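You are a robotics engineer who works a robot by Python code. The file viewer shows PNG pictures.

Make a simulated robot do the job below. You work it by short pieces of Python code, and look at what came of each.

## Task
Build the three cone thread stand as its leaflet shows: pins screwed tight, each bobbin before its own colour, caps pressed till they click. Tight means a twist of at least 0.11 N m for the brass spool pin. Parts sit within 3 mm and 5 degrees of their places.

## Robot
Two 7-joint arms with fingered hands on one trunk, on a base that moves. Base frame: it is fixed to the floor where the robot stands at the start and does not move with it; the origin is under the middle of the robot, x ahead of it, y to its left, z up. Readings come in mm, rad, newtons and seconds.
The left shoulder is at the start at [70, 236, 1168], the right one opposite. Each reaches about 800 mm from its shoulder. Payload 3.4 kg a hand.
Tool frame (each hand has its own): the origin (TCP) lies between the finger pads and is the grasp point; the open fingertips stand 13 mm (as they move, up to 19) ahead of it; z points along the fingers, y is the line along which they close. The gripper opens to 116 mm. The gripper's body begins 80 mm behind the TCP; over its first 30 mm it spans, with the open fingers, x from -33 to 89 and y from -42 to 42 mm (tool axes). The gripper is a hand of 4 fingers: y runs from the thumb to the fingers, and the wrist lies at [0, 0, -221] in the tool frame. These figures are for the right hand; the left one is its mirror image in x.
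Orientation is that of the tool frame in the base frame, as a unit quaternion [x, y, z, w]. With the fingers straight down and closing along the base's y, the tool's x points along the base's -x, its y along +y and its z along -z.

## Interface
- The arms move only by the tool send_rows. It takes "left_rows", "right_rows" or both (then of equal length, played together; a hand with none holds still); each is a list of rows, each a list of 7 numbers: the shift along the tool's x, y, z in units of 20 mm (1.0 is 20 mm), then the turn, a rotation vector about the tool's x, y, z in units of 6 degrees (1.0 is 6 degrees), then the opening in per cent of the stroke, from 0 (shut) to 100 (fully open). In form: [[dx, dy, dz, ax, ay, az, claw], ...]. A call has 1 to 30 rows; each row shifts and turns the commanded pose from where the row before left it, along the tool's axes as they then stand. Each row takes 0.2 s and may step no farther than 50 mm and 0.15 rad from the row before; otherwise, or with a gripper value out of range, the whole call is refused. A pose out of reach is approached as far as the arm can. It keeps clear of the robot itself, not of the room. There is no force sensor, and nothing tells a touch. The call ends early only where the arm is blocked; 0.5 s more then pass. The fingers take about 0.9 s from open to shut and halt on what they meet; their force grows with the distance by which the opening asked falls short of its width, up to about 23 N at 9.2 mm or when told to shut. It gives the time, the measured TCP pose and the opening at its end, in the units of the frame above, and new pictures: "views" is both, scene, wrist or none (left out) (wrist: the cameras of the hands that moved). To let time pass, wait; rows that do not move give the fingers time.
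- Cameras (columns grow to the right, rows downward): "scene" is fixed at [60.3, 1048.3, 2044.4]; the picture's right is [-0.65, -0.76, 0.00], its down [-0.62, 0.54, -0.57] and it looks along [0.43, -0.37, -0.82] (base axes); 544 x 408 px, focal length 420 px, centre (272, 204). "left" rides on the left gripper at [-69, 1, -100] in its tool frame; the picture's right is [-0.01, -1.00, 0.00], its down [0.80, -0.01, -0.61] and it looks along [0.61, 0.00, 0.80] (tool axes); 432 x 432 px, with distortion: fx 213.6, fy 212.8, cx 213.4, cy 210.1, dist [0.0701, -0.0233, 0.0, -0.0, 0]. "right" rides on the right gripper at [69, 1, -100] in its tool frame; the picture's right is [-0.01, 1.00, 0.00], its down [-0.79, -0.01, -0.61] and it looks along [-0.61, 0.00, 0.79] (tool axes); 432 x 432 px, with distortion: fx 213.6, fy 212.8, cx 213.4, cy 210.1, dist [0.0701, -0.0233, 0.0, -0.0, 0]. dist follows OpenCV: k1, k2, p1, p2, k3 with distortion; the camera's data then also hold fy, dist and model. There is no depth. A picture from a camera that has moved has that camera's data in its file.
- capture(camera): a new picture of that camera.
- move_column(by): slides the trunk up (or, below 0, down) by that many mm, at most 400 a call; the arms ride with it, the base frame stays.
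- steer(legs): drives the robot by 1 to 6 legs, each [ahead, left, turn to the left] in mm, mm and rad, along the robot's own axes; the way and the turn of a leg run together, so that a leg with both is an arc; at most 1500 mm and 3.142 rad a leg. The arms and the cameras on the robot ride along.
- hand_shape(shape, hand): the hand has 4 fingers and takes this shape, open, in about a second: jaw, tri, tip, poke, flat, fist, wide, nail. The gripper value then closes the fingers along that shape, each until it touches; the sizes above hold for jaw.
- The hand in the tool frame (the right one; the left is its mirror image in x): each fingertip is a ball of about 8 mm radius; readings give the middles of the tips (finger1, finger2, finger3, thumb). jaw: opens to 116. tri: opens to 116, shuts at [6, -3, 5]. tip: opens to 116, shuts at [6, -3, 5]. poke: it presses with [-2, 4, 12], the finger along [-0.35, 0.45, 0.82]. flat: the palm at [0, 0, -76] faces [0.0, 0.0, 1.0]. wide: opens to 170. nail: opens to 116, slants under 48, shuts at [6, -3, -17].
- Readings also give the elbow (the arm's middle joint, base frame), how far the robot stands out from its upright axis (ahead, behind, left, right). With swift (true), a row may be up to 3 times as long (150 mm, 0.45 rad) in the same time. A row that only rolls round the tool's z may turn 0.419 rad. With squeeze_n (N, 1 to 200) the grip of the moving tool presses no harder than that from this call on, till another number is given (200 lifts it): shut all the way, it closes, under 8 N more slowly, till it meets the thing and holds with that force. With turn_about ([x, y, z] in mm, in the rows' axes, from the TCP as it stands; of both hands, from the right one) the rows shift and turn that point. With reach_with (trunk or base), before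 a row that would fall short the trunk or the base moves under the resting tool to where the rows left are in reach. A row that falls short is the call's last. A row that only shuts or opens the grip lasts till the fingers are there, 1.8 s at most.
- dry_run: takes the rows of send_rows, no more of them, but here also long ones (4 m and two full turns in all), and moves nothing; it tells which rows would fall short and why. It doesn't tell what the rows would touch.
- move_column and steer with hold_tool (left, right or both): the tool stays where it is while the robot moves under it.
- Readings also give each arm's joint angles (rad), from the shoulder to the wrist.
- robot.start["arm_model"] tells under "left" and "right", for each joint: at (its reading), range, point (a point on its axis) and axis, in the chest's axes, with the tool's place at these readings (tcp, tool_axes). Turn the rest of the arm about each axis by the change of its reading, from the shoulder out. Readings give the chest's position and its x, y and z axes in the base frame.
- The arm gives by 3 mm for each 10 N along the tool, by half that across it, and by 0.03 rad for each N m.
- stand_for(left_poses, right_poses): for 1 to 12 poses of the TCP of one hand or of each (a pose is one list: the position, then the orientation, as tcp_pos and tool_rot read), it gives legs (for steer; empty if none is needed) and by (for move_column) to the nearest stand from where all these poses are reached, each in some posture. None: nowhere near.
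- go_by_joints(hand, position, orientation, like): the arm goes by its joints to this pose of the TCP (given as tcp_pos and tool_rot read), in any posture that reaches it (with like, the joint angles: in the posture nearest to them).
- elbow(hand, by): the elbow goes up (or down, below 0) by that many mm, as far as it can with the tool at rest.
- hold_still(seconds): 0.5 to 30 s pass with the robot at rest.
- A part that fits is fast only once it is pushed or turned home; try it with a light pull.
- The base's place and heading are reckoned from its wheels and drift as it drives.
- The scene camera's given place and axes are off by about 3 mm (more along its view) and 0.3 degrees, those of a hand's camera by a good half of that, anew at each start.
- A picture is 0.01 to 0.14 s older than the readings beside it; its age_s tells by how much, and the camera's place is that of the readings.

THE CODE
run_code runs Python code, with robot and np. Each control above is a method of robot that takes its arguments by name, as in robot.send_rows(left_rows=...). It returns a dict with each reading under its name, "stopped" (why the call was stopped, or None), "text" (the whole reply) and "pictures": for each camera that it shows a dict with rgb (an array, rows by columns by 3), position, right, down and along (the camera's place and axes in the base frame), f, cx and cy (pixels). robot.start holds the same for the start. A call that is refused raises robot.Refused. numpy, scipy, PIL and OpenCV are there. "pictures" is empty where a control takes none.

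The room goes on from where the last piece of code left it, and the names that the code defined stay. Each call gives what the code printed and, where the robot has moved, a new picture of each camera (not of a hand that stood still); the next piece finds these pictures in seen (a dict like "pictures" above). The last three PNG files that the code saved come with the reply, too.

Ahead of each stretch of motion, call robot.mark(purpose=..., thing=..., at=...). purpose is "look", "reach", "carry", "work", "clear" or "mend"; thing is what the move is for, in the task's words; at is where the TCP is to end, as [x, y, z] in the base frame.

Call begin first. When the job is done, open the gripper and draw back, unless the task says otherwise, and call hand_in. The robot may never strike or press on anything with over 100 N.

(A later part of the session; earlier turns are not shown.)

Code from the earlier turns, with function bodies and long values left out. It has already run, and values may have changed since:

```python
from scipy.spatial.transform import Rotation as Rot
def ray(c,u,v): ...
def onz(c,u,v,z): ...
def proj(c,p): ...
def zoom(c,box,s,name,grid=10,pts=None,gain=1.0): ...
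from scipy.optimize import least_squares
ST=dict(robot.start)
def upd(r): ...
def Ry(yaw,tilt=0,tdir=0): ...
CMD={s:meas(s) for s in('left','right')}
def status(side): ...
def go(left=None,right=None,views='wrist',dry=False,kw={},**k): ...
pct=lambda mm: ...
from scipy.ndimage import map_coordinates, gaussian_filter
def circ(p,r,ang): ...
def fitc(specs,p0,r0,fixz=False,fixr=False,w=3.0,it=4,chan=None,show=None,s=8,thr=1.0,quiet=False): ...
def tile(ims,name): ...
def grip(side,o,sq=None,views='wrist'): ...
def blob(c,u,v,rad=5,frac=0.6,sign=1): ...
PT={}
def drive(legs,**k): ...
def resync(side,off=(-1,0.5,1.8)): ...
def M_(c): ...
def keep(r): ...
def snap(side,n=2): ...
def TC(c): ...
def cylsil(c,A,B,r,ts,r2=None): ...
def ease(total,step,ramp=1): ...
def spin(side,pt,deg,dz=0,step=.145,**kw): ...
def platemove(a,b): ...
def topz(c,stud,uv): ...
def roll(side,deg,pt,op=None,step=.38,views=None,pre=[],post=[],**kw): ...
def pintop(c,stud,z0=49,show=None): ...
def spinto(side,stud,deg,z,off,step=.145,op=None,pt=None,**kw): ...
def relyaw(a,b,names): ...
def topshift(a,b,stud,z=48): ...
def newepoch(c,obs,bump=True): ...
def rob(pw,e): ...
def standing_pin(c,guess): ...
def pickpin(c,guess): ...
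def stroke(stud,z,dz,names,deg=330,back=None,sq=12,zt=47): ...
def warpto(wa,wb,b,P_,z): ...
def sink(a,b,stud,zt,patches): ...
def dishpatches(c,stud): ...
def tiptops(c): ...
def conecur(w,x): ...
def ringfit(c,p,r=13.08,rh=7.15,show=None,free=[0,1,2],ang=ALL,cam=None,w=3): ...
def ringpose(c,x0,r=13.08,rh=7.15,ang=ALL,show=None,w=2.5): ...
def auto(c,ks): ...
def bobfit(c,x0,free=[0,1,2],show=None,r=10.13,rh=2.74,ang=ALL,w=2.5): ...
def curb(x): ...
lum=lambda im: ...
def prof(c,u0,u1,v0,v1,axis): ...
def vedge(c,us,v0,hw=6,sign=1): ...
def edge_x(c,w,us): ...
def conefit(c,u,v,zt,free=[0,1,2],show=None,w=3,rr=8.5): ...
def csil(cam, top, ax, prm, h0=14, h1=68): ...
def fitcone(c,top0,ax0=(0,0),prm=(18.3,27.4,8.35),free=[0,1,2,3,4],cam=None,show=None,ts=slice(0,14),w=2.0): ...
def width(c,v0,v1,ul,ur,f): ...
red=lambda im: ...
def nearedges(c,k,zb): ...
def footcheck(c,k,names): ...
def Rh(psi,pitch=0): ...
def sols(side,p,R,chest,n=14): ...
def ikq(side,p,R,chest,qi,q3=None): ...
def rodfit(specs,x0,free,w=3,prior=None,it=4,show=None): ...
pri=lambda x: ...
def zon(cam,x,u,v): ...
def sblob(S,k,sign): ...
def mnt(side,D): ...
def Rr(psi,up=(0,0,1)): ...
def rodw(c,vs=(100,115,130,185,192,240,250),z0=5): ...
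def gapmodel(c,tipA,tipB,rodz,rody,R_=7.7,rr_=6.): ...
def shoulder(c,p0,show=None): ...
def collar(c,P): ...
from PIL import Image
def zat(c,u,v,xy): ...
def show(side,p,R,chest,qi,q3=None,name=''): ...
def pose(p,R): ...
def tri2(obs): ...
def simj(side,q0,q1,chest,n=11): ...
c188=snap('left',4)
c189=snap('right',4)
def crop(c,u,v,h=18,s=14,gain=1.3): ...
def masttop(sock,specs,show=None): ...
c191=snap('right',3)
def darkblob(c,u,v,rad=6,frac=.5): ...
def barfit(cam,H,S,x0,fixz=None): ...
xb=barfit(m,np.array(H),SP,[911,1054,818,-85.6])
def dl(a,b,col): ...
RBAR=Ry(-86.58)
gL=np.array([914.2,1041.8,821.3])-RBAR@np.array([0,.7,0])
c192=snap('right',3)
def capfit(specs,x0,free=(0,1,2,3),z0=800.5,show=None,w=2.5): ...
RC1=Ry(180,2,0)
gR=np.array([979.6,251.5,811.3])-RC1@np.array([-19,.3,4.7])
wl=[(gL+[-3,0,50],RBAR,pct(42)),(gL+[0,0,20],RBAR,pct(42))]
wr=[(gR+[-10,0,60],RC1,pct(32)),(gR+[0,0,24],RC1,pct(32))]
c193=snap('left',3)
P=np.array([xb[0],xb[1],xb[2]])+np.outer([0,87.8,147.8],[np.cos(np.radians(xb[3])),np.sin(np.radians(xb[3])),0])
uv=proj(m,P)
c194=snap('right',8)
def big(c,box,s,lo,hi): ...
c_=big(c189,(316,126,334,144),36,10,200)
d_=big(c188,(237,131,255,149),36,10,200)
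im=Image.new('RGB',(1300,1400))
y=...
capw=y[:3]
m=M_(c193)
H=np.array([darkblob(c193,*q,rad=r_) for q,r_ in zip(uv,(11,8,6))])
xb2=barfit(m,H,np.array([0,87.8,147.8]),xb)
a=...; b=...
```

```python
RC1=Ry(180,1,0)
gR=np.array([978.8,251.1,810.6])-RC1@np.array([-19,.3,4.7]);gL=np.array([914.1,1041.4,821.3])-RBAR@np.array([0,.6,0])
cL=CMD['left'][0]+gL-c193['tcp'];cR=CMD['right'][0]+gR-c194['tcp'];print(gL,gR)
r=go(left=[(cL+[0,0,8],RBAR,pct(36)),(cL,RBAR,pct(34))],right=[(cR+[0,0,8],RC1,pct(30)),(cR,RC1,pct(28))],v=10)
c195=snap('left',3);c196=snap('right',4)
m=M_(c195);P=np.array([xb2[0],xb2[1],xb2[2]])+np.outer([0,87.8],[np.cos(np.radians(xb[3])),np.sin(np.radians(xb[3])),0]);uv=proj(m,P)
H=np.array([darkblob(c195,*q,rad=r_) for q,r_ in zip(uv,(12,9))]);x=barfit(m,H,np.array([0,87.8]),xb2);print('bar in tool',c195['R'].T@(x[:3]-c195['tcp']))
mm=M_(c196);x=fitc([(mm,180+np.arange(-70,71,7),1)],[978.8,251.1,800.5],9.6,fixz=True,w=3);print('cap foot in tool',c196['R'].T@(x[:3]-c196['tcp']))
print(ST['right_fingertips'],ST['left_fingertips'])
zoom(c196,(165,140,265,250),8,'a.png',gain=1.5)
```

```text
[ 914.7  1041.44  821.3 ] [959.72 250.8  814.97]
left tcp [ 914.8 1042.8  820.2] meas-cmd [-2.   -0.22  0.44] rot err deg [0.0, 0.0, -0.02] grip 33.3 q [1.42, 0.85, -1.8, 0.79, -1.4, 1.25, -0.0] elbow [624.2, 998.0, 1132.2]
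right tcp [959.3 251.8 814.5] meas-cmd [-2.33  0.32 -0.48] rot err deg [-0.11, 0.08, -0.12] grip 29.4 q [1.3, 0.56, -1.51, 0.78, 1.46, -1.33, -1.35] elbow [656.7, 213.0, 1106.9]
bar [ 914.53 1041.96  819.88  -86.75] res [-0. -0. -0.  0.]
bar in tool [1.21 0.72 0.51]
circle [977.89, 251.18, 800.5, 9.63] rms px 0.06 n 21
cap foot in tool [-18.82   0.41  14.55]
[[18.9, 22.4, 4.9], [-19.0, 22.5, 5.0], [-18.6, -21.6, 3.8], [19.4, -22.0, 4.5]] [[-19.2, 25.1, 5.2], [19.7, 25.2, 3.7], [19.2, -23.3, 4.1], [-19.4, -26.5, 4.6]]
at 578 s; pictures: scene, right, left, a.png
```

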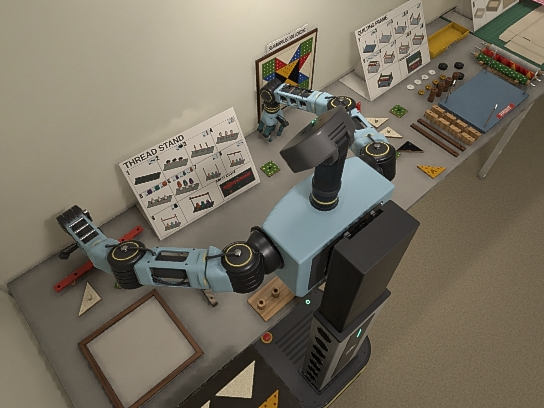

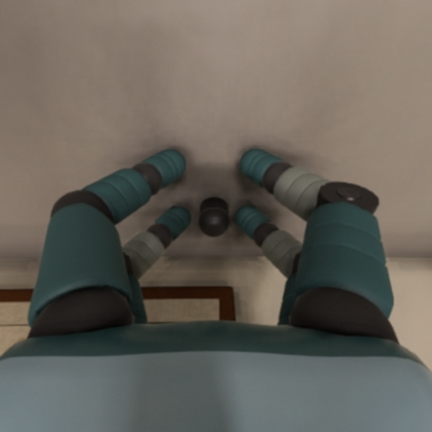

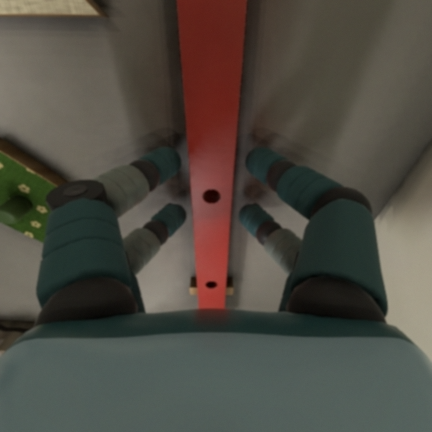

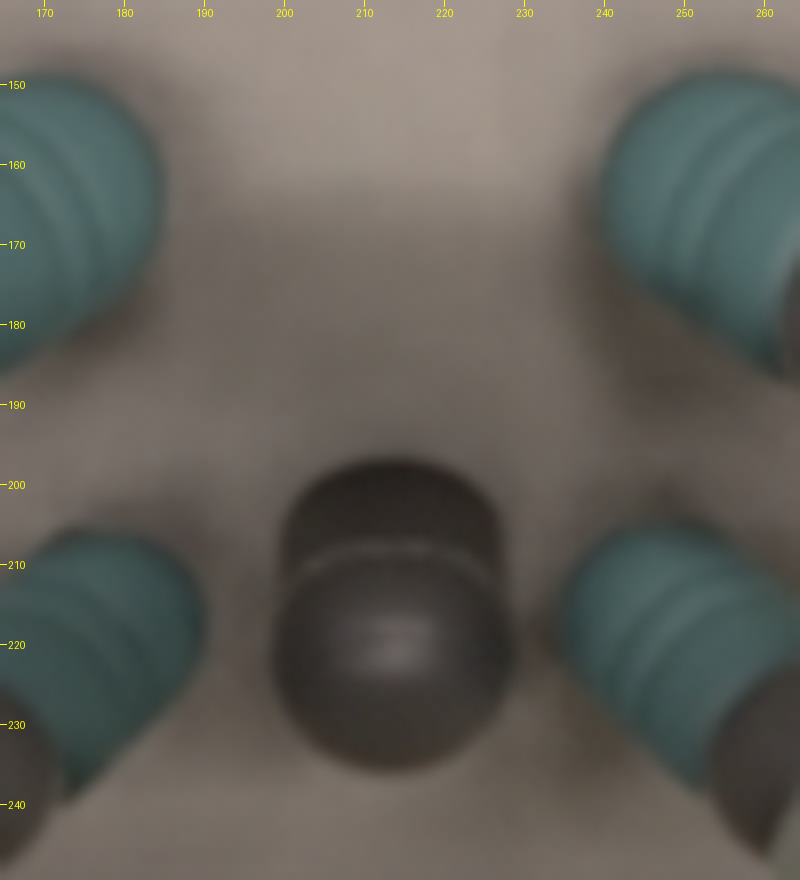

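```python
robot.mark(purpose='reach',thing='guide bar',at=[float(x) for x in gL])
grip('left',0,14,views=None)
robot.mark(purpose='reach',thing='cap',at=[float(x) for x in gR])
grip('right',0,6,views=None)
upd(robot.hold_still(seconds=0.6));status('left');status('right')
c197=snap('left',3);c198=snap('right',4)
print(ST['right_fingertips'],ST['left_fingertips'])
def barin(c,x0=(1,.7,.5,0,0)):
    "bar pose in the tool frame: x,y,z of middle hole, yaw, pitch from two holes and the edges"
    t=TC(c);x=np.array(x0,float)
    def ax(x): return Rot.from_euler('zy',[x[3],x[4]],degrees=True).as_matrix()
    def P(x,s,q=0): return x[:3]+np.outer(s,ax(x)[:,0])+q*ax(x)[:,1]
    uv=proj(t,P(x,[0,87.8]));H=np.array([darkblob(c,*q,rad=r_) for q,r_ in zip(uv,(12,9))])
    ss=np.array([-75,-65,-55,-45,45,60,75,115]);E=[]
    for s in ss:
        a=proj(t,P(x,[s],12)[0]);b=proj(t,P(x,[s],-12)[0]);v=int(round(a[1]))
        l,r_,wd=width(c,v-2,v+3,*sorted([a[0],b[0]]),lambda im:im[...,1]*1.0-.6*im[...,0]);E.append((v,l,r_))
    def f(x):
        o=[(proj(t,P(x,[0,87.8]))-H).ravel()/.15]
        for v,l,r_ in E:
            n=ax(x)[:,2]
            for u,q in ((l,1),(r_,-1)):
                O,D=ray(t,u,v);p=O+D*((x[:3]-O)@n)/(D@n);o.append([((p-x[:3])@ax(x)[:,1]-q*x[5])/.3])
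        return np.concatenate(o)
    r=least_squares(f,np.r_[x,12.],loss='soft_l1');print('bar in tool',r.x.round(2),'H',H.round(2).tolist(),'rms',round(float(np.sqrt(np.mean(r.fun**2))),2));return r.x
barin(c195);barin(c197)
zoom(c198,(165,140,265,250),8,'a.png',gain=1.5)
```

```text
left tcp [ 914.7 1042.8  819.8] meas-cmd [-2.1  -0.22  0.04] rot err deg [0.0, 0.0, -0.02] grip 19.5 q [1.42, 0.85, -1.8, 0.8, -1.4, 1.25, -0.0] elbow [624.2, 998.0, 1132.2]
right tcp [959.2 251.8 814.4] meas-cmd [-2.43  0.32 -0.58] rot err deg [-0.11, 0.08, -0.23] grip 4.4 q [1.3, 0.56, -1.51, 0.78, 1.46, -1.33, -1.35] elbow [656.7, 213.0, 1106.9]
left tcp [ 914.7 1042.8  819.9] meas-cmd [-2.1  -0.22  0.14] rot err deg [0.08, 0.08, -0.02] grip 19.5 q [1.42, 0.85, -1.8, 0.8, -1.4, 1.25, -0.0] elbow [624.2, 998.0, 1132.2]
right tcp [959.2 251.7 814.4] meas-cmd [-2.43  0.22 -0.58] rot err deg [-0.11, 0.08, -0.23] grip 4.3 q [1.3, 0.56, -1.51, 0.78, 1.46, -1.33, -1.35] elbow [656.7, 213.0, 1106.9]
[[19.0, 5.0, 4.3], [-18.5, 14.3, 4.4], [-19.4, -17.1, 3.6], [19.0, -6.2, 4.8]] [[-18.9, 17.6, 5.0], [19.5, 17.8, 3.6], [19.3, -17.2, 3.1], [-18.8, -16.1, 3.8]]
bar in tool [ 1.03  0.68  0.24  0.01 -0.07 12.15] H [[211.18, 195.95], [210.85, 284.31]] rms 0.92
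bar in tool [ 1.47  0.78  0.04 -0.46  0.08 12.15] H [[211.13, 196.78], [211.5, 285.1]] rms 0.95
at 582 s; pictures: scene, right, left, a.png
```

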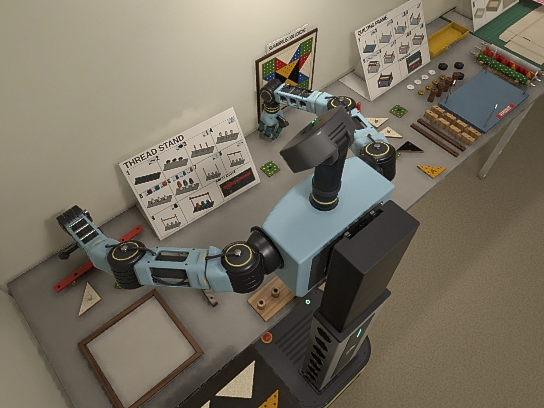

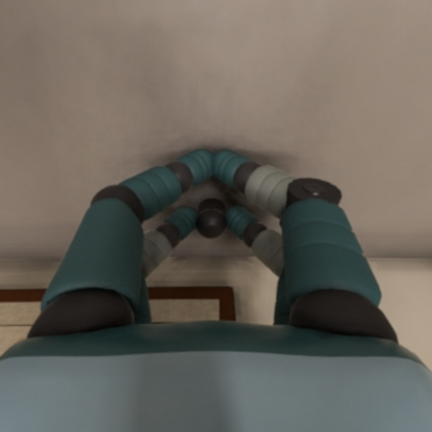

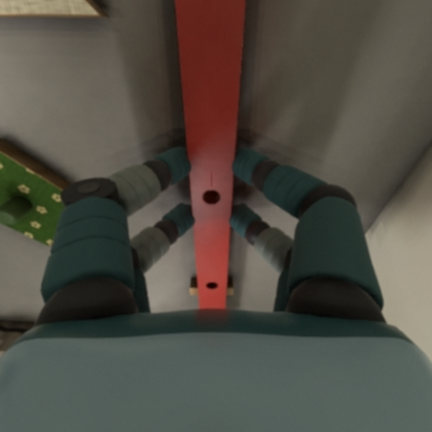

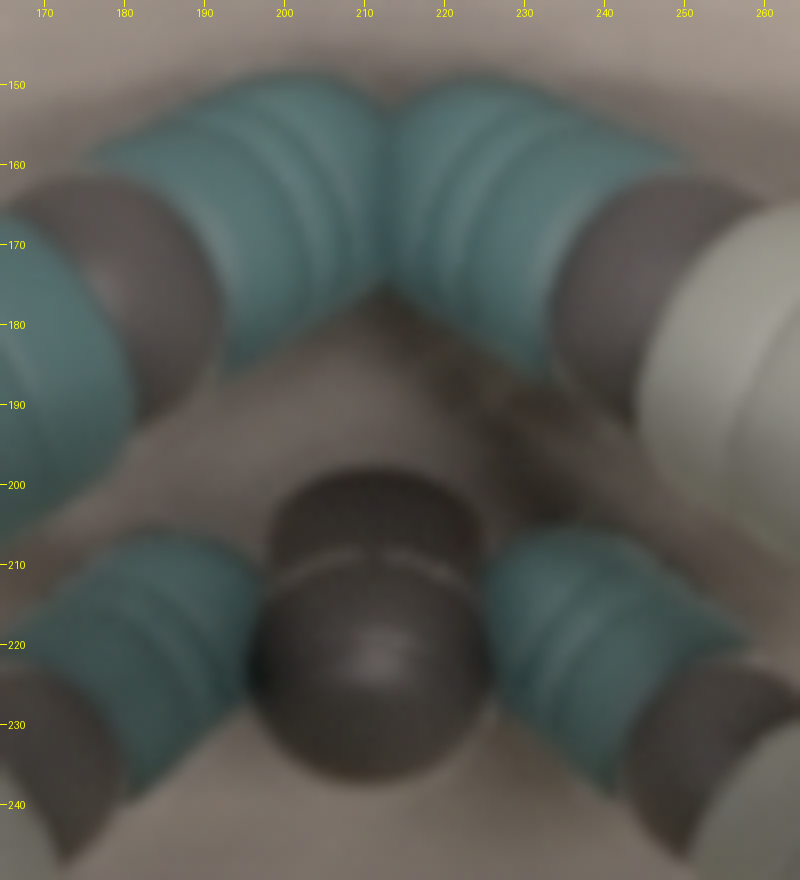

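```python
pl=CMD['left'][0];pr=CMD['right'][0]
robot.mark(purpose='carry',thing='guide bar',at=[507.,344.,1020.])
r=go(left=[(pl+[-1,1,12],RBAR,0.),(pl+[-5,6,30],RBAR,0.)],right=[(pr+[-2,0,12],RC1,0.),(pr+[-8,0,30],RC1,0.)],v=10)
c199=snap('left',3);c200=snap('right',4)
barin(c199);print(ST['right_fingertips'])
zoom(c200,(165,140,265,250),8,'a.png',gain=1.5)
```

```text
left tcp [ 910.9 1047.9  851.6] meas-cmd [-0.9  -1.12  1.84] rot err deg [0.08, 0.08, -0.02] grip 19.8 q [1.49, 0.92, -1.8, 0.88, -1.42, 1.31, 0.02] elbow [612.0, 1007.1, 1149.2]
right tcp [950.8 251.1 844.1] meas-cmd [-2.83 -0.38 -0.88] rot err deg [-0.11, 0.08, -0.23] grip 4.3 q [1.37, 0.65, -1.56, 0.94, 1.5, -1.37, -1.28] elbow [649.1, 195.9, 1123.5]
bar in tool [ 4.13  0.5   1.68 -0.24  0.3  12.14] H [[211.43, 198.95], [211.55, 285.58]] rms 0.53
[[19.0, 5.0, 4.3], [-18.5, 14.3, 4.4], [-19.4, -17.1, 3.6], [19.0, -6.2, 4.8]]
at 583 s; pictures: scene, right, left, a.png
```

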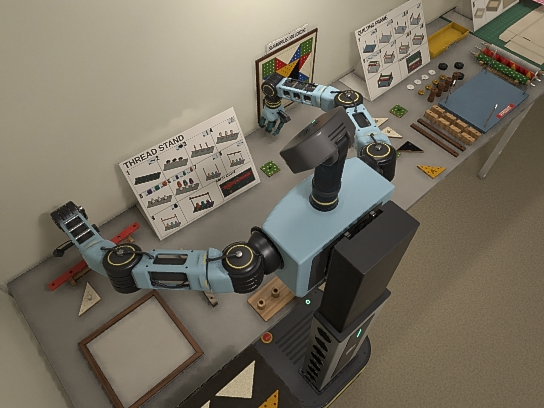

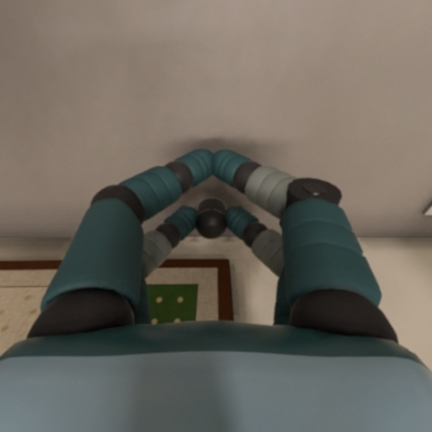

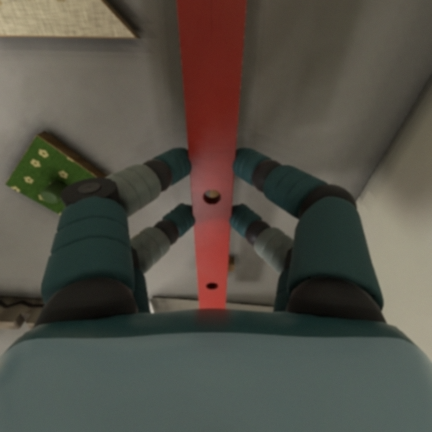

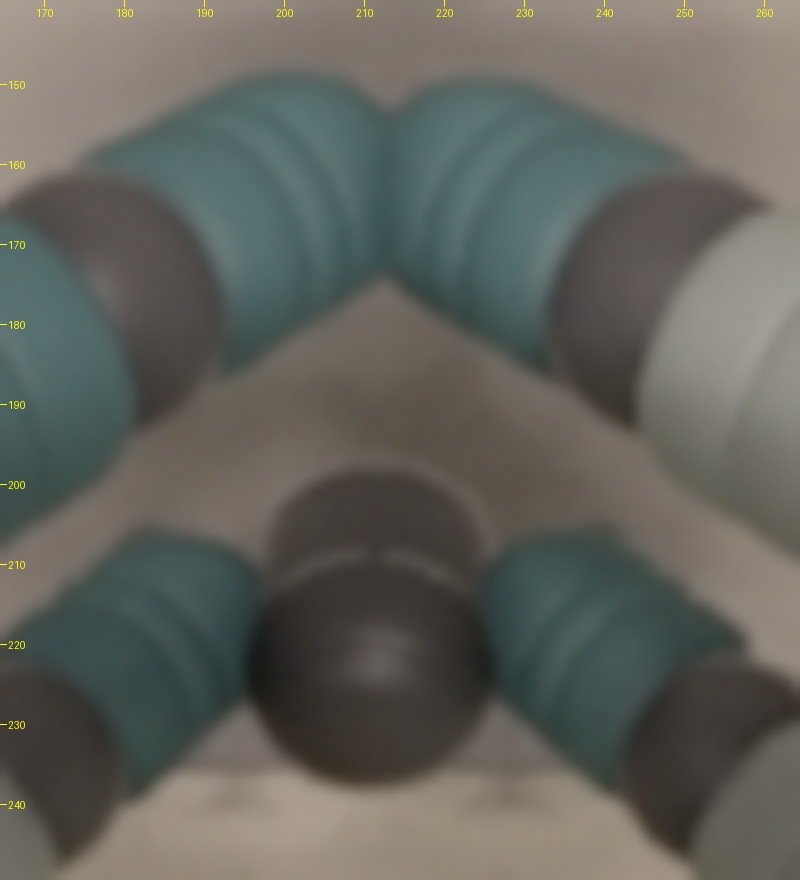

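```python
pl=CMD['left'][0];pr=CMD['right'][0]
RB2=Ry(-90.0)
r=go(left=[(pl+[-25,12,40],RBAR,0.),(np.array([770,1040,935.]),RB2,0.)],right=[(pr+[-30,0,35],RC1,0.),(np.array([800,240,930.]),RC1,0.)],v=22,views=None)
r=upd(robot.move_column(by=170.));print(r['stopped'],ST['chest position'])
for s in CMD: CMD[s]=(CMD[s][0]+[0,0,170],CMD[s][1]);status(s)
c201=snap('left',2);c202=snap('right',2);barin(c201);print(ST['right_fingertips'])
```

```text
left tcp [ 768.6 1038.7  935.6] meas-cmd [-1.4 -1.3  0.6] rot err deg [-0.08, -0.08, 0.08] grip 19.7 q [1.71, 1.54, -1.75, 1.77, -1.57, 1.52, 0.24] elbow [462.7, 1082.4, 1172.1]
right tcp [799.3 240.1 929.8] meas-cmd [-0.7  0.1 -0.2] rot err deg [-0.11, 0.08, -0.23] grip 4.3 q [1.43, 1.26, -1.47, 1.89, 1.51, -1.54, -0.94] elbow [530.2, 86.5, 1159.0]
None [353.9, 575.0, 1338.2]
left tcp [ 766.6 1039.9 1105.3] meas-cmd [-3.4 -0.1  0.3] rot err deg [-0.08, -0.08, -0.16] grip 19.8 q [1.8, 1.54, -1.83, 1.77, -1.57, 1.53, 0.23] elbow [461.9, 1084.9, 1339.3]
right tcp [ 798.2  240.8 1098. ] meas-cmd [-1.8  0.8 -2. ] rot err deg [-0.11, 0.08, -0.23] grip 4.3 q [1.49, 1.26, -1.53, 1.89, 1.52, -1.53, -0.94] elbow [529.5, 84.2, 1330.4]
bar in tool [ 4.1   0.47  1.97 -0.28  0.49 12.14] H [[211.05, 198.64], [211.64, 285.55]] rms 0.97
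[[19.0, 5.0, 4.3], [-18.5, 14.3, 4.4], [-19.4, -17.1, 3.6], [19.0, -6.2, 4.8]]
at 589 s; pictures: scene, right, left
```

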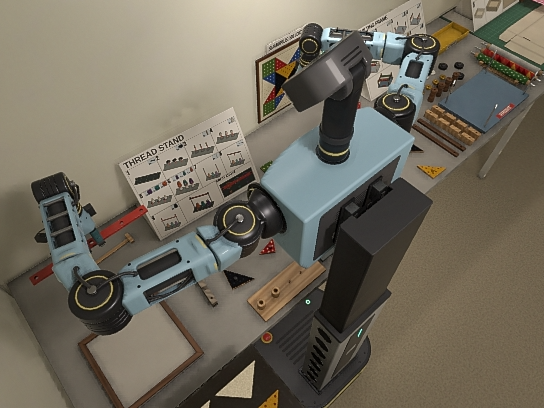

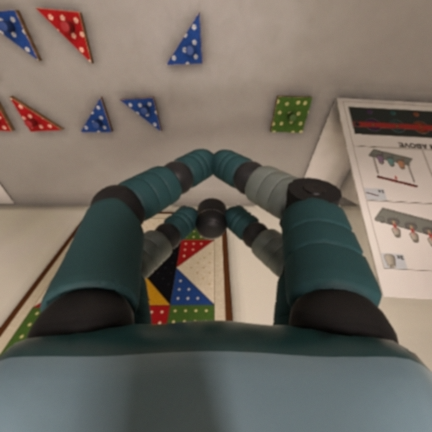

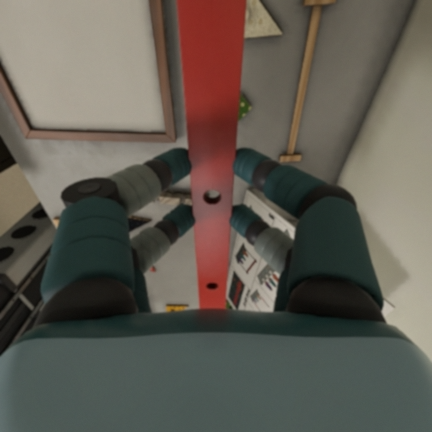

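```python
r=drive([[-212.,-188.,0.008]])
resync('left',(0,0,0));resync('right',(0,0,0))
c203=snap('left',3);c204=snap('right',3);S6=snap('scene',4);print(ST['chest position'])
barin(c203);print(ST['right_fingertips'])
Image.fromarray(c203['rgb']).resize((864,864),Image.BICUBIC).save('a.png');Image.fromarray(c204['rgb']).resize((864,864),Image.BICUBIC).save('b.png')
```

```text
base [138.8 390.5  -0. ] stopped None
left tcp [ 554.7  854.4 1107.8] meas-cmd [-0.97 -2.83  2.8 ] rot err deg [-0.08, -0.24, 0.13] grip 18.8 q [1.8, 1.54, -1.83, 1.77, -1.57, 1.53, 0.23] elbow [250.1, 898.2, 1339.2]
right tcp [ 589.3   54.6 1100.9] meas-cmd [ 2.03 -2.7   0.9 ] rot err deg [-0.0, -0.15, -0.0] grip 4.3 q [1.5, 1.26, -1.53, 1.89, 1.52, -1.53, -0.94] elbow [320.7, -97.7, 1332.4]
[143.7, 386.8, 1336.9]
bar in tool [ 6.52  0.22  4.76  0.21  1.65 12.53] H [[212.16, 199.34], [211.3, 286.14]] rms 1.83
[[19.0, 5.0, 4.3], [-18.5, 14.3, 4.4], [-19.4, -17.1, 3.6], [19.0, -6.2, 4.8]]
at 591 s; pictures: scene, right, left, a.png, b.png
```

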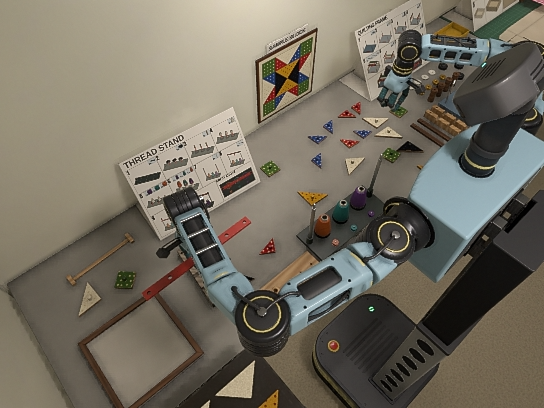

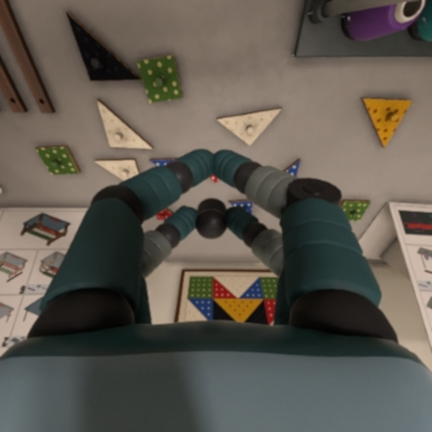

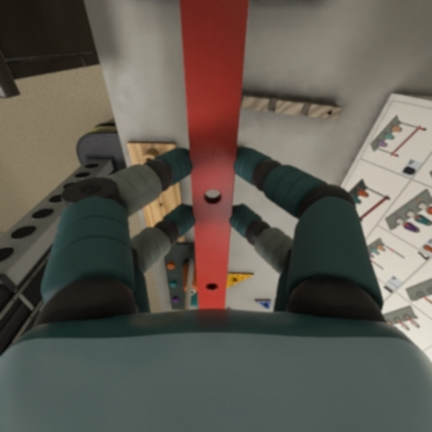

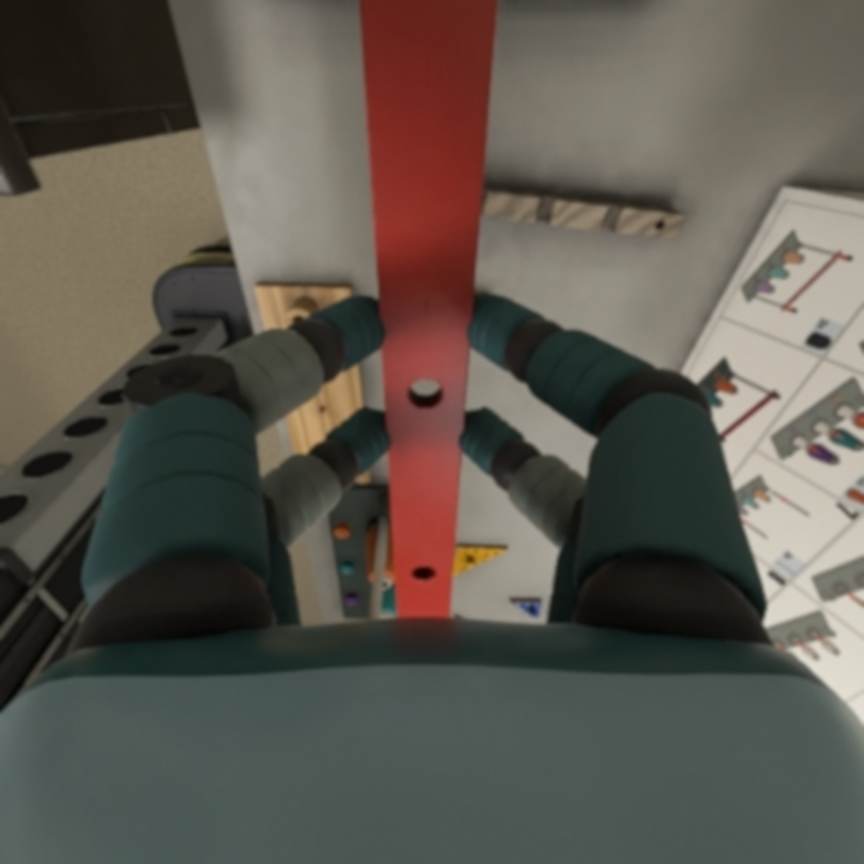

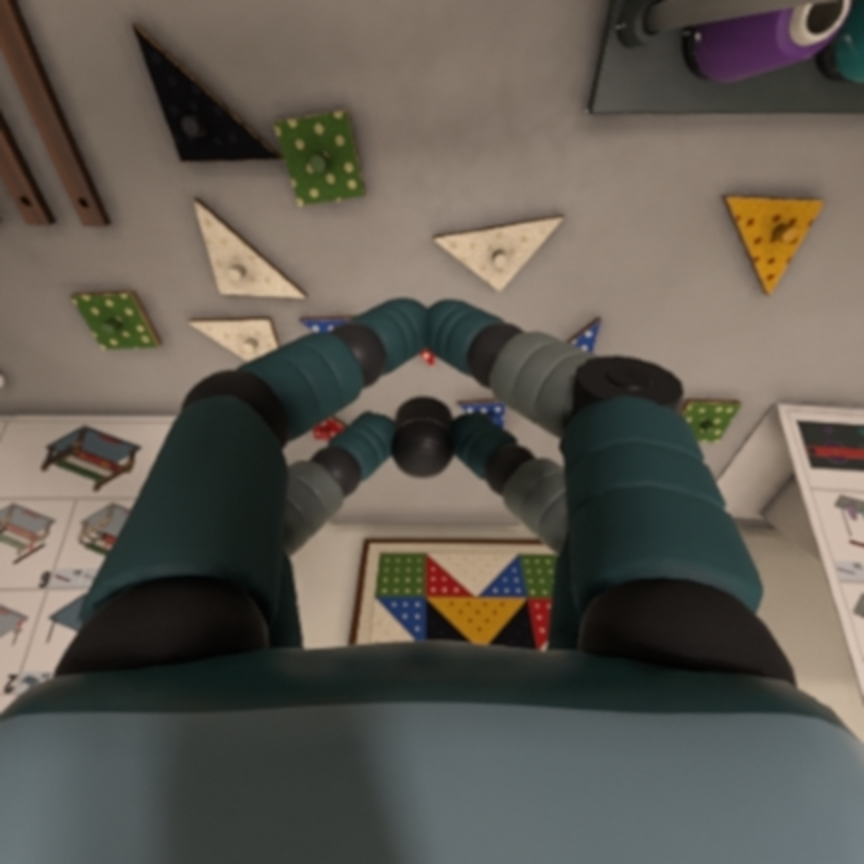

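```python
c203=snap('left',6)
def rim(c,u,v,ru,rv,ang=np.arange(0,360,15)):
    "points of the steepest change from the bar's colour, round a hole"
    im=c['rgb'].astype(float);out=[]
    for a in np.radians(ang):
        d=np.array([np.cos(a)*ru,np.sin(a)*rv]);L=np.linalg.norm(d);n=d/L;s=np.arange(-2.5,2.51,.1)
        p=np.array([u,v])+d+np.outer(s,n);Y=map_coordinates(lum(im),[p[:,1],p[:,0]],order=3)
        g=np.abs(np.gradient(Y));k=np.argmax(g[3:-3])+3;out.append([*p[k],g[k]*10])
    return np.array(out)
def barin2(c,x0=(1.5,.6,0,0,0),show=None,rh=None):
    t=TC(c);x=np.r_[x0,12.,5.2]
    ax=lambda x:Rot.from_euler('zy',[x[3],x[4]],degrees=True).as_matrix()
    P=lambda x,s,q=0:x[:3]+s*ax(x)[:,0]+q*ax(x)[:,1]
    def onp(x,u,v):
        n=ax(x)[:,2];O,D=ray(t,u,v);p=O+D*((x[:3]-O)@n)/(D@n);return ax(x).T@(p-x[:3])
    for it in range(3):
        RM=[]
        for s in (0,87.8):
            u,v=proj(t,P(x,s));ru=abs(proj(t,P(x,s,x[6]))[0]-u);rv=abs(proj(t,P(x,s+x[6]))[1]-v);e=rim(c,u,v,ru,rv);RM.append((s,e[e[:,2]>8]))
        E=[]
        for s in (-78,-70,-62,-54,-46,-38,42,52,62,75,100,125):
            a=proj(t,P(x,s,12));b=proj(t,P(x,s,-12));v=int(round(a[1]))
            l,r_,wd=width(c,v-2,v+3,*sorted([a[0],b[0]]),lambda im:im[...,0]*.5-im[...,1]);E.append((v,l,r_))
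        def f(x):
            o=[]
            for s,e in RM: o+=[(np.hypot(*(onp(x,u,v)[:2]-[s,0]))-x[6])/.25 for u,v,g in e]
            for v,l,r_ in E: o+=[(onp(x,l,v)[1]-x[5])/.25,(onp(x,r_,v)[1]+x[5])/.25]
            if rh: o+=[(x[5]-rh[0])/.02,(x[6]-rh[1])/.03]
            return np.array(o)
        r=least_squares(f,x,loss='soft_l1');x=r.x
    print('bar in tool',x.round(2),'rms',round(float(np.sqrt(np.mean(r.fun**2))),2),'ends',P(x,147.8).round(1),P(x,-147.8).round(1))
    if show: zoom(c,(185,175,240,300),8,show,gain=1.3,pts=np.vstack([e[:,:2] for s,e in RM]))
    return x
for c in (c195,c197,c199,c201,c203): xB=barin2(c,show='a.png')
print(ST['left_fingertips'])
```

```text
bar in tool [-3.13  0.67 -6.23 -0.03 -2.41 11.64  4.54] rms 1.33 ends [144.5   0.6  -0. ] [-150.8    0.7  -12.4]
bar in tool [-2.83  0.76 -6.55 -0.41 -2.31 11.63  4.51] rms 1.54 ends [144.8  -0.3  -0.6] [-150.5    1.8  -12.5]
bar in tool [-4.65  0.5  -9.02 -0.24 -2.78 11.12  4.5 ] rms 1.5 ends [143.   -0.1  -1.9] [-152.3    1.1  -16.2]
bar in tool [-3.73  0.44 -7.97 -0.25 -2.52 11.15  4.45] rms 1.26 ends [143.9  -0.2  -1.5] [-151.4    1.1  -14.5]
bar in tool [-0.23  0.13 -2.32  0.14 -0.1  11.66  4.59] rms 2.17 ends [147.6   0.5  -2.1] [-148.    -0.2   -2.6]
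[[-19.7, 17.0, 4.2], [18.8, 17.1, 4.2], [19.3, -17.2, 3.1], [-19.2, -16.3, 4.7]]
at 591 s; pictures: a.png
```

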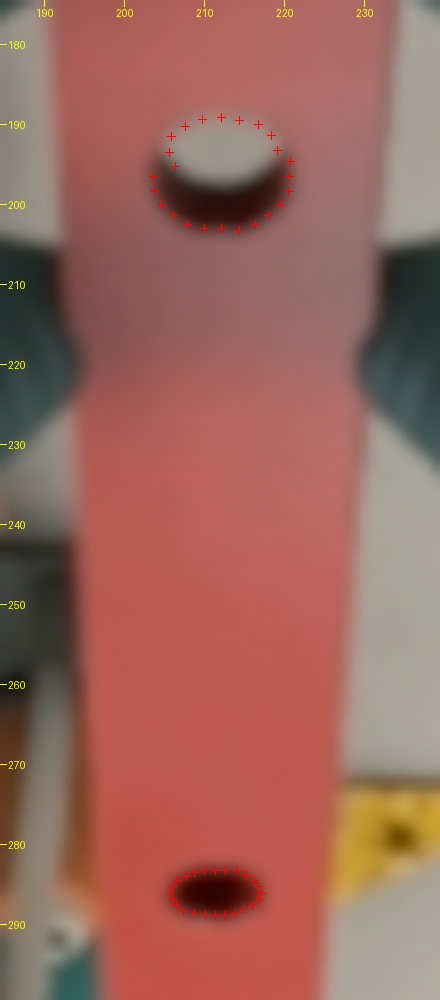

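```python
m=M_(c204);m2=M_(c203)
for k in ('cFR','cream','sockR'): print(k,proj(m,PT[k]))
for k in ('peg1','peg2','peg3','cNL','cNR'): print(k,proj(m2,PT[k]))
def z2(c,box,s,**k): zoom(c,box,s,'t.png',**k);return Image.open('t.png').copy()
tile([z2(c204,(280,0,340,66),10,gain=1.4),z2(c204,(235,112,265,145),20,gain=1.2),z2(c203,(155,235,205,312),9,gain=1.5)],'a.png')
```

```text
cFR [298.38  61.02]
cream [224.02 124.2 ]
sockR [329.93  16.01]
peg1 [170.89 266.22]
peg2 [173.54 284.72]
peg3 [175.79 300.56]
cNL [161.77 242.63]
cNR [172.85 307.66]
at 591 s; pictures: t.png, a.png
```

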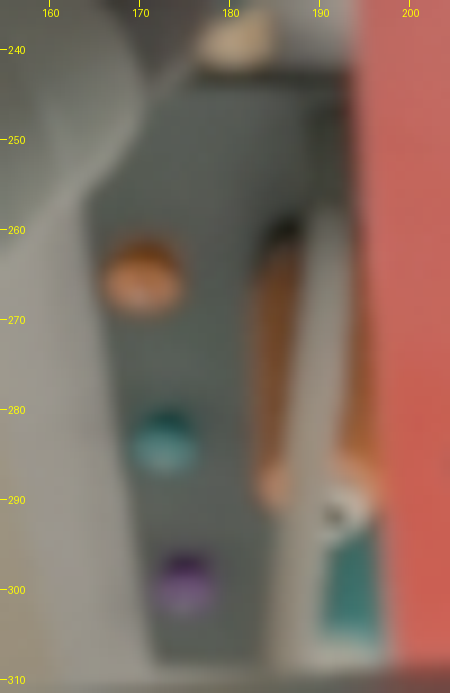

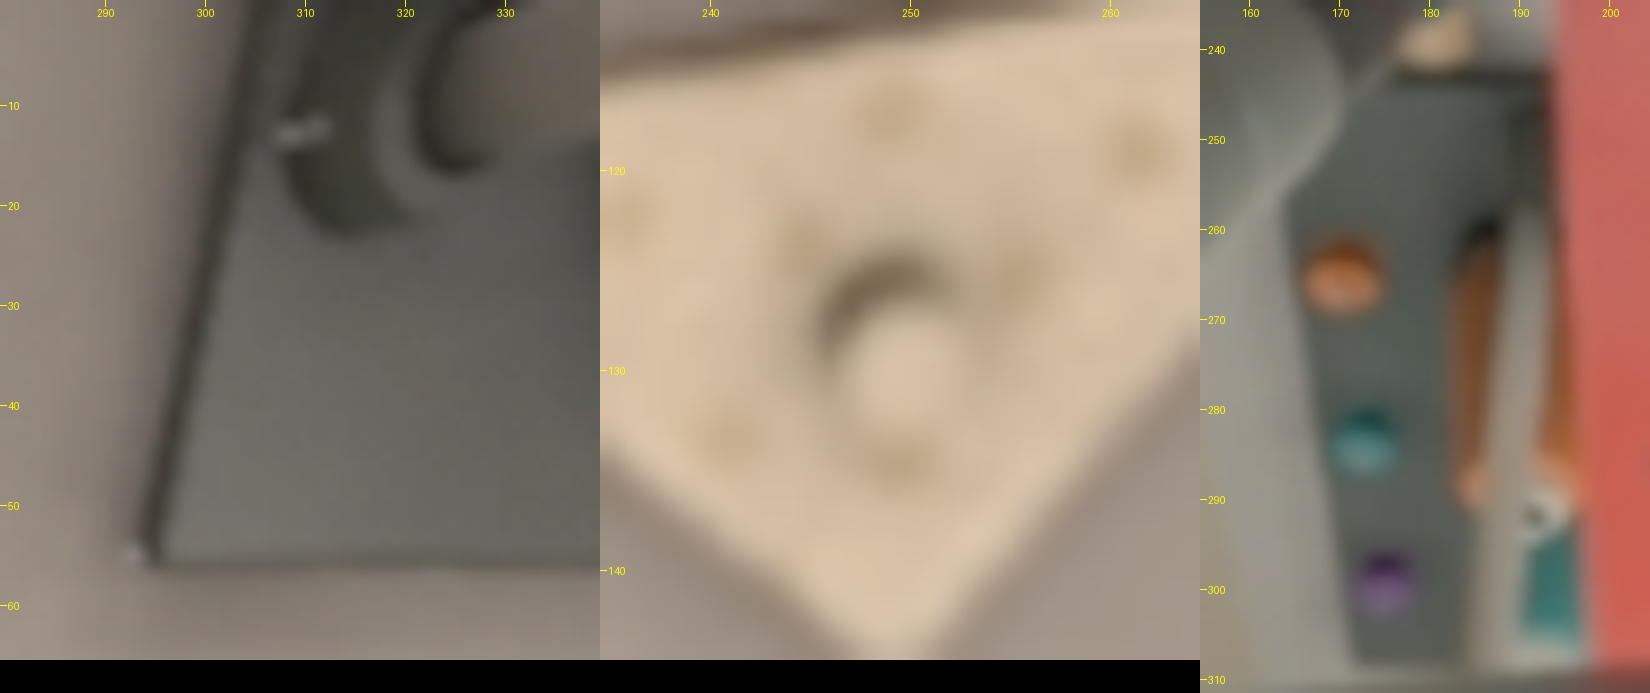

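```python
RB2=Ry(-90.8);CMD['right']=(CMD['right'][0],RC1)
robot.mark(purpose='carry',thing='guide bar',at=[505.,341.,1020.])
wl=[(np.array([548,640,1090.]),RB2,0.),(np.array([536,425,1066.]),RB2,0.)];wr=[(np.array([572,192,1095.]),RC1,0.)]
go(left=wl,right=wr,v=25,dry=True)
r=go(left=wl,right=wr,v=25)
c205=snap('left',4);c206=snap('right',4);S7=snap('scene',4)
Image.fromarray(c205['rgb']).resize((864,864),Image.BICUBIC).save('a.png');Image.fromarray(c206['rgb']).resize((864,864),Image.BICUBIC).save('b.png')
```

```text
20 rows
every row is in reach
left fingertips at the last pose, as now bent (base frame): [[520.0, 445.0, 1060.0], [519.0, 407.0, 1060.0], [553.0, 407.0, 1061.0], [554.0, 445.0, 1059.0]]
right fingertips at the last pose, as now bent (base frame): [[554.0, 198.0, 1090.0], [592.0, 206.0, 1091.0], [592.0, 175.0, 1091.0], [554.0, 186.0, 1090.0]]
left tcp [ 537.4  425.9 1065.8] meas-cmd [ 1.4  0.9 -0.2] rot err deg [-0.16, -0.16, -0.01] grip 18.6 q [1.65, 0.46, -1.79, 1.92, -1.57, 1.36, 1.44] elbow [470.7, 720.0, 1346.8]
right tcp [ 573.6  191.7 1093.2] meas-cmd [ 1.6 -0.3 -1.8] rot err deg [-0.0, -0.03, 0.23] grip 4.3 q [1.53, 0.96, -1.57, 2.02, 1.52, -1.54, -0.52] elbow [389.7, -60.1, 1326.3]
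at 597 s; pictures: scene, right, left, a.png, b.png
```

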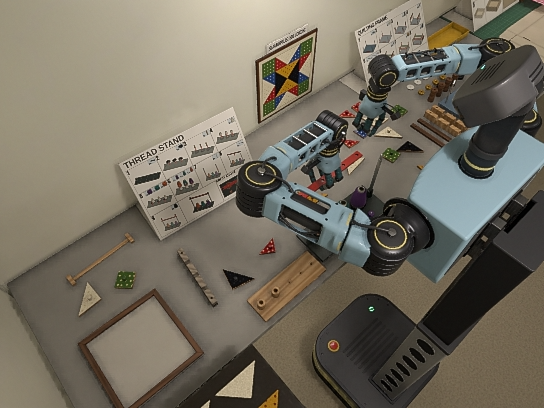

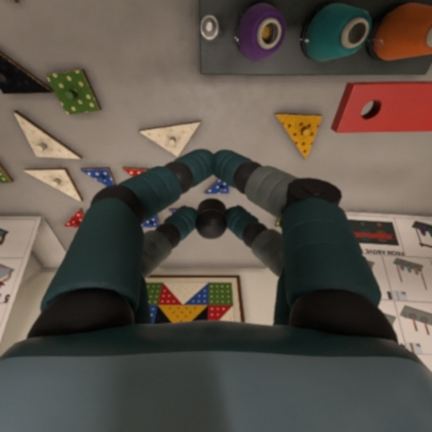

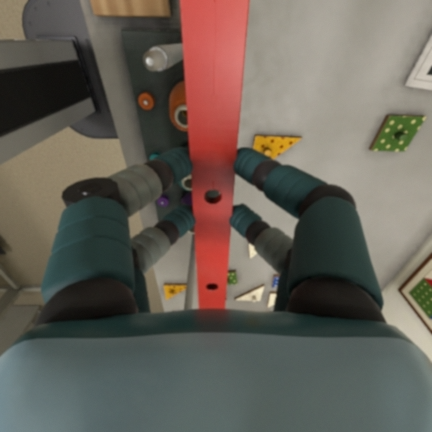

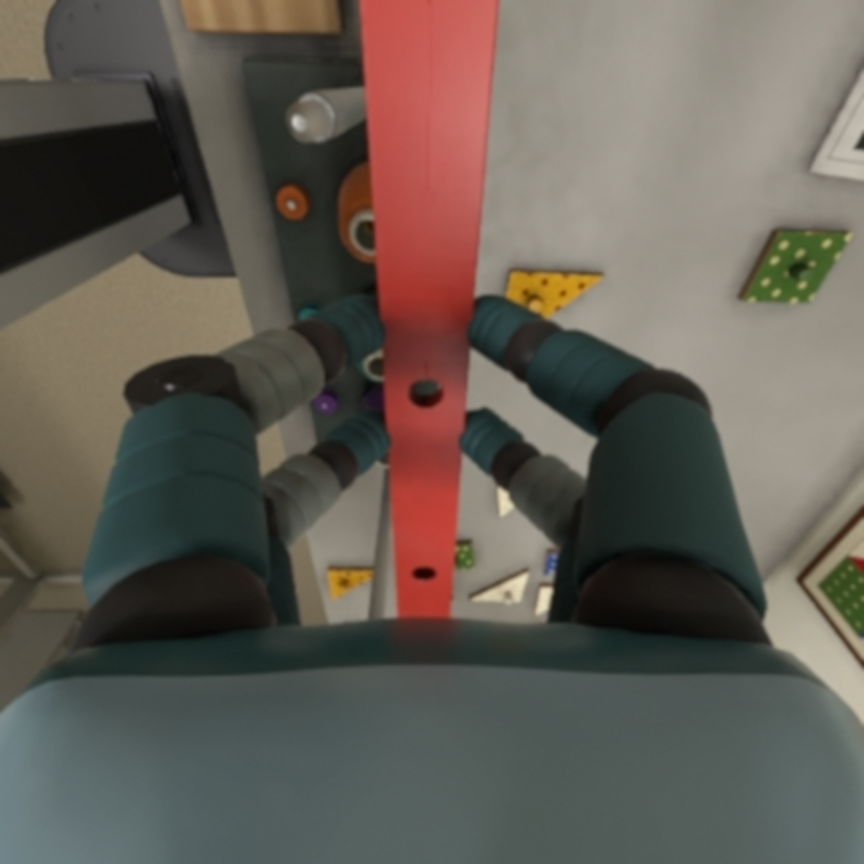

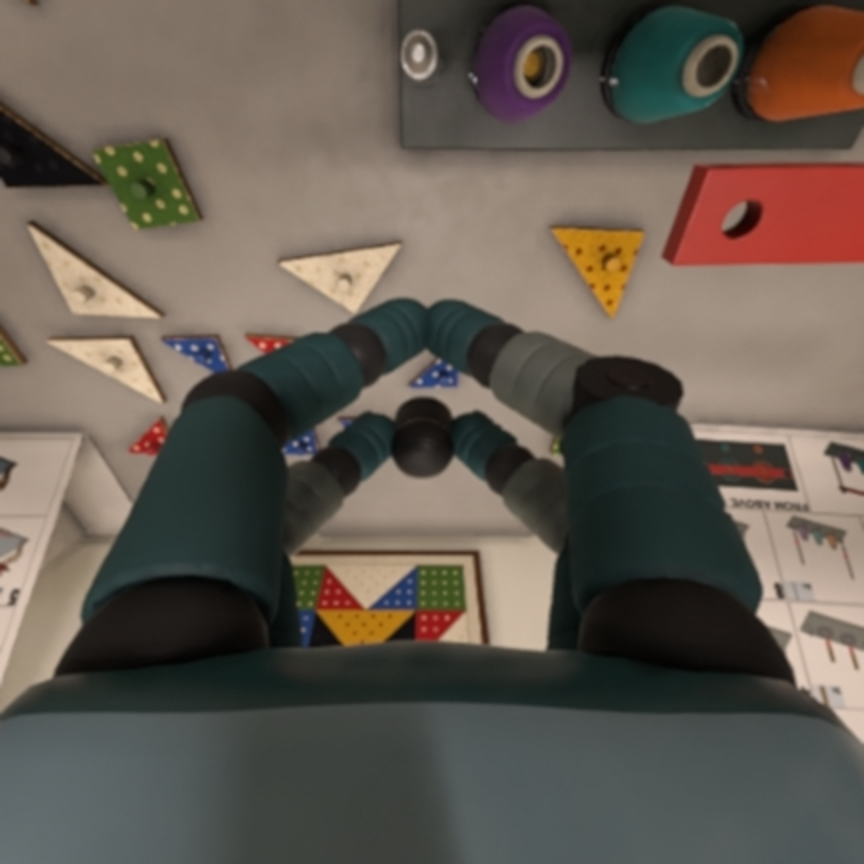

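```python
mL=M_(c205);mR=M_(c206)
p=onz(mR,209.5,27,1012.5);print('R shoulder guess',p)
xR=fitc([(mR,np.arange(0,360,10),-1)],p,6,fixz=True,w=3)
print('R tip',onz(mR,*blob(c206,209,26,4,.6),1033))
print('L tip',onz(mL,*blob(c205,149.5,61,4,.6),1033))
p=onz(mL,149.5,61,1033);p[2]=1012.5
zoom(c205,(135,35,190,80),16,'a.png',gain=1.2,pts=np.r_[proj(mL,circ(p,6,np.arange(0,360,15))),proj(mL,circ(p+[0,0,16],4.3,np.arange(0,360,20)))])
zoom(c206,(320,72,400,140),12,'b.png',gain=1.2)
xB=barin2(c205)
```

```text
R shoulder guess [ 499.58  190.63 1012.5 ]
circle [499.68, 190.34, 1012.5, 5.77] rms px 0.1 n 36
R tip [ 499.75  190.46 1033.  ]
L tip [ 505.3   486.26 1033.  ]
bar in tool [-3.53  0.12 -7.2   0.01 -1.8  11.28  4.45] rms 1.13 ends [144.2   0.1  -2.6] [-151.3    0.1  -11.8]
at 597 s; pictures: a.png, b.png
```

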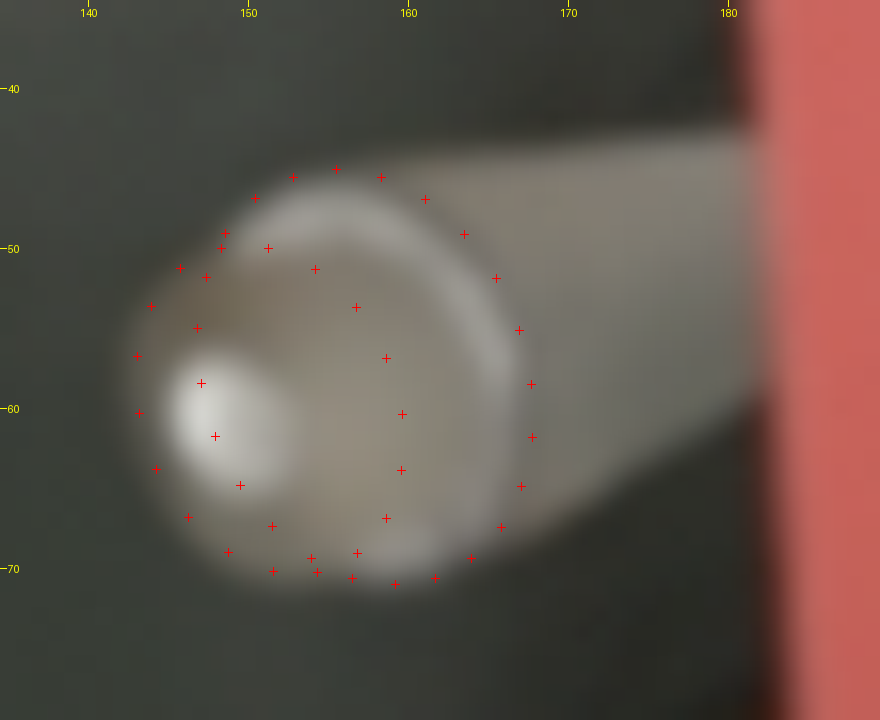

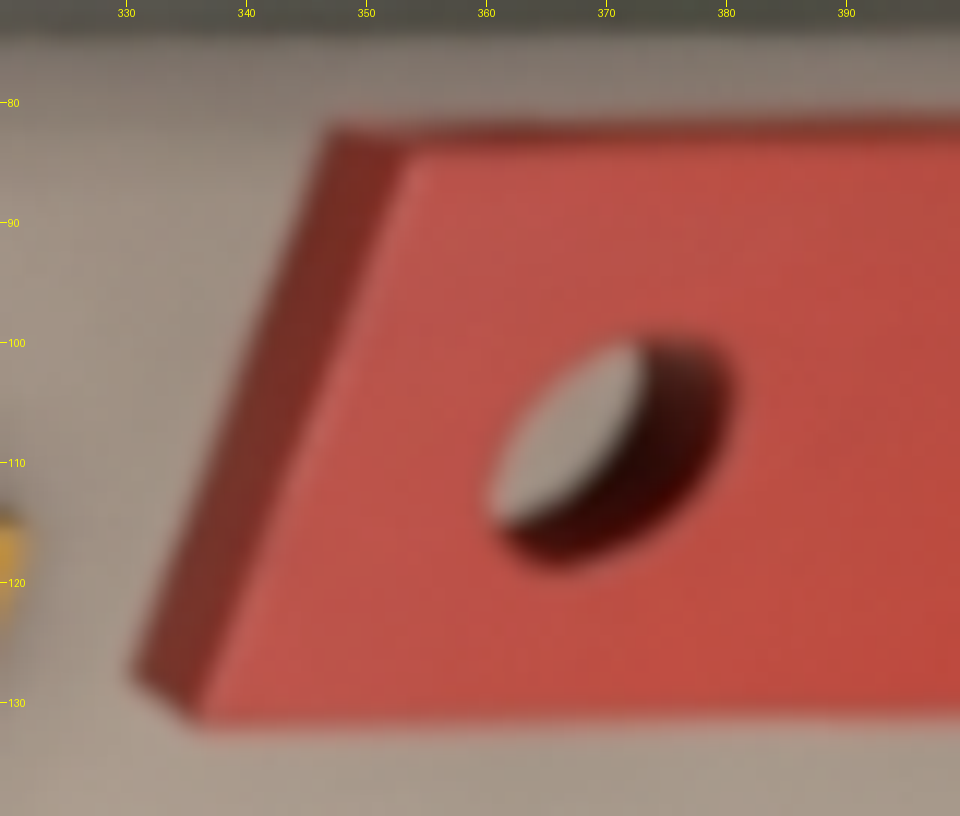

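```python
for z in (1064,1067,1070,1073):
    a=onz(mR,353.8,83.8,z);b=onz(mR,336.2,131.8,z);h=onz(mR,370.3,108.9,z);print(z,np.linalg.norm(a-b).round(2),h.round(1),'tool',(c205['R'].T@(h-c205['tcp'])).round(1),'bottom',np.linalg.norm(onz(mR,347,82,z-8)-a+[0,0,8]).round(2))
t=TC(c205)
def hole(c,u,v,ru,rv):
    for i in range(3):
        e=rim(c,u,v,ru,rv);e=e[e[:,2]>6]
        r=least_squares(lambda x:(np.hypot((e[:,0]-x[0])/x[2],(e[:,1]-x[1])/x[3])-1)*x[2],[u,v,ru,rv],loss='soft_l1',f_scale=.2);u,v,ru,rv=r.x
    return r.x
for c in (c195,c197,c199,c201,c203,c205):
    h0=hole(c,212,196.3,8.4,7);h1=hole(c,211.5,285.5,5.8,2.9);t=TC(c)
    print(h0.round(2),h1.round(2))
for z0 in (-3,-2,-1,0,1):
    p0=onz(t,*h0[:2],z0);o,d=ray(t,*h1[:2]);s=least_squares(lambda s:np.linalg.norm(o+s*d-p0)-87.8,[190.]).x;p1=o+s*d;e=p0+(p1-p0)*147.8/87.8;e2=p0-(p1-p0)*147.8/87.8
    print(z0,p0.round(1),'R end',e.round(1),'L end',e2.round(1),'in right cam',proj(mR,c205['tcp']+c205['R']@e).round(1))
# mast R shaft in the left camera
for v in (280,292,303):
    prof(c205,180,200,v-2,v+3,'u')
print([s.round(1).tolist() for s in cylsil(mL,np.array([499.7,190.4,1012.]),np.array([498.3,189.6,844.]),6,[0,.15,.3,.45])])
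```

```text
1064 24.08 [ 535.9  278.5 1064. ] tool [147.   -0.4   1.8] bottom 0.57
1067 23.52 [ 535.2  276.5 1067. ] tool [149.    0.3  -1.2] bottom 0.66
1070 22.97 [ 534.4  274.6 1070. ] tool [151.    1.   -4.2] bottom 0.74
1073 22.41 [ 533.7  272.6 1073. ] tool [153.    1.7  -7.2] bottom 0.83
[211.03 195.95   8.64   6.79] [211.02 284.31   5.36   3.1 ]
[210.9  196.75   8.66   6.8 ] [211.61 285.09   5.46   2.95]
[211.46 196.17   8.76   7.41] [211.62 285.66   5.66   2.83]
[211.59 196.43   8.78   7.17] [211.8  285.59   5.43   2.87]
[212.25 196.33   8.56   7.11] [211.5  286.09   5.66   2.87]
[212.42 196.26   8.57   6.88] [211.67 286.19   5.61   2.92]
-3 [-0.9  0.  -3. ] R end [146.9   0.2  -2.4] L end [-148.7   -0.2   -3.6] in right cam [375.6 109.5]
-2 [-0.2 -0.  -2. ] R end [147.6   0.2  -2.3] L end [-148.    -0.2   -1.7] in right cam [374.2 109.5]
-1 [ 0.4 -0.  -1. ] R end [148.2   0.2  -2.3] L end [-147.4   -0.2    0.3] in right cam [372.9 109.5]
0 [ 1.1 -0.   0. ] R end [148.9   0.2  -2.3] L end [-146.7   -0.3    2.3] in right cam [371.6 109.5]
1 [ 1.7 -0.   1. ] R end [149.5   0.2  -2.2] L end [-146.    -0.3    4.2] in right cam [370.3 109.5]
180:122 181:121 182:121 183:121 184:121 185:119 186:110 187:94 188:86 189:88 190:93 191:99 192:106 193:113 194:121 195:125 196:123 197:112 198:99 199:95
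180:129 181:132 182:134 183:134 184:129 185:112 186:91 187:85 188:89 189:95 190:101 191:107 192:116 193:127 194:135 195:137 196:135 197:125 198:107 199:94
180:146 181:147 182:146 183:139 184:115 185:89 186:81 187:86 188:92 189:99 190:104 191:114 192:128 193:140 194:143 195:144 196:143 197:138 198:122 199:102
[[[191.5, 311.8], [192.7, 295.3], [193.7, 280.8], [194.6, 268.0]], [[183.0, 311.4], [184.8, 294.9], [186.3, 280.4], [187.6, 267.5]]]
at 597 s; pictures: none, as the robot has not moved
```

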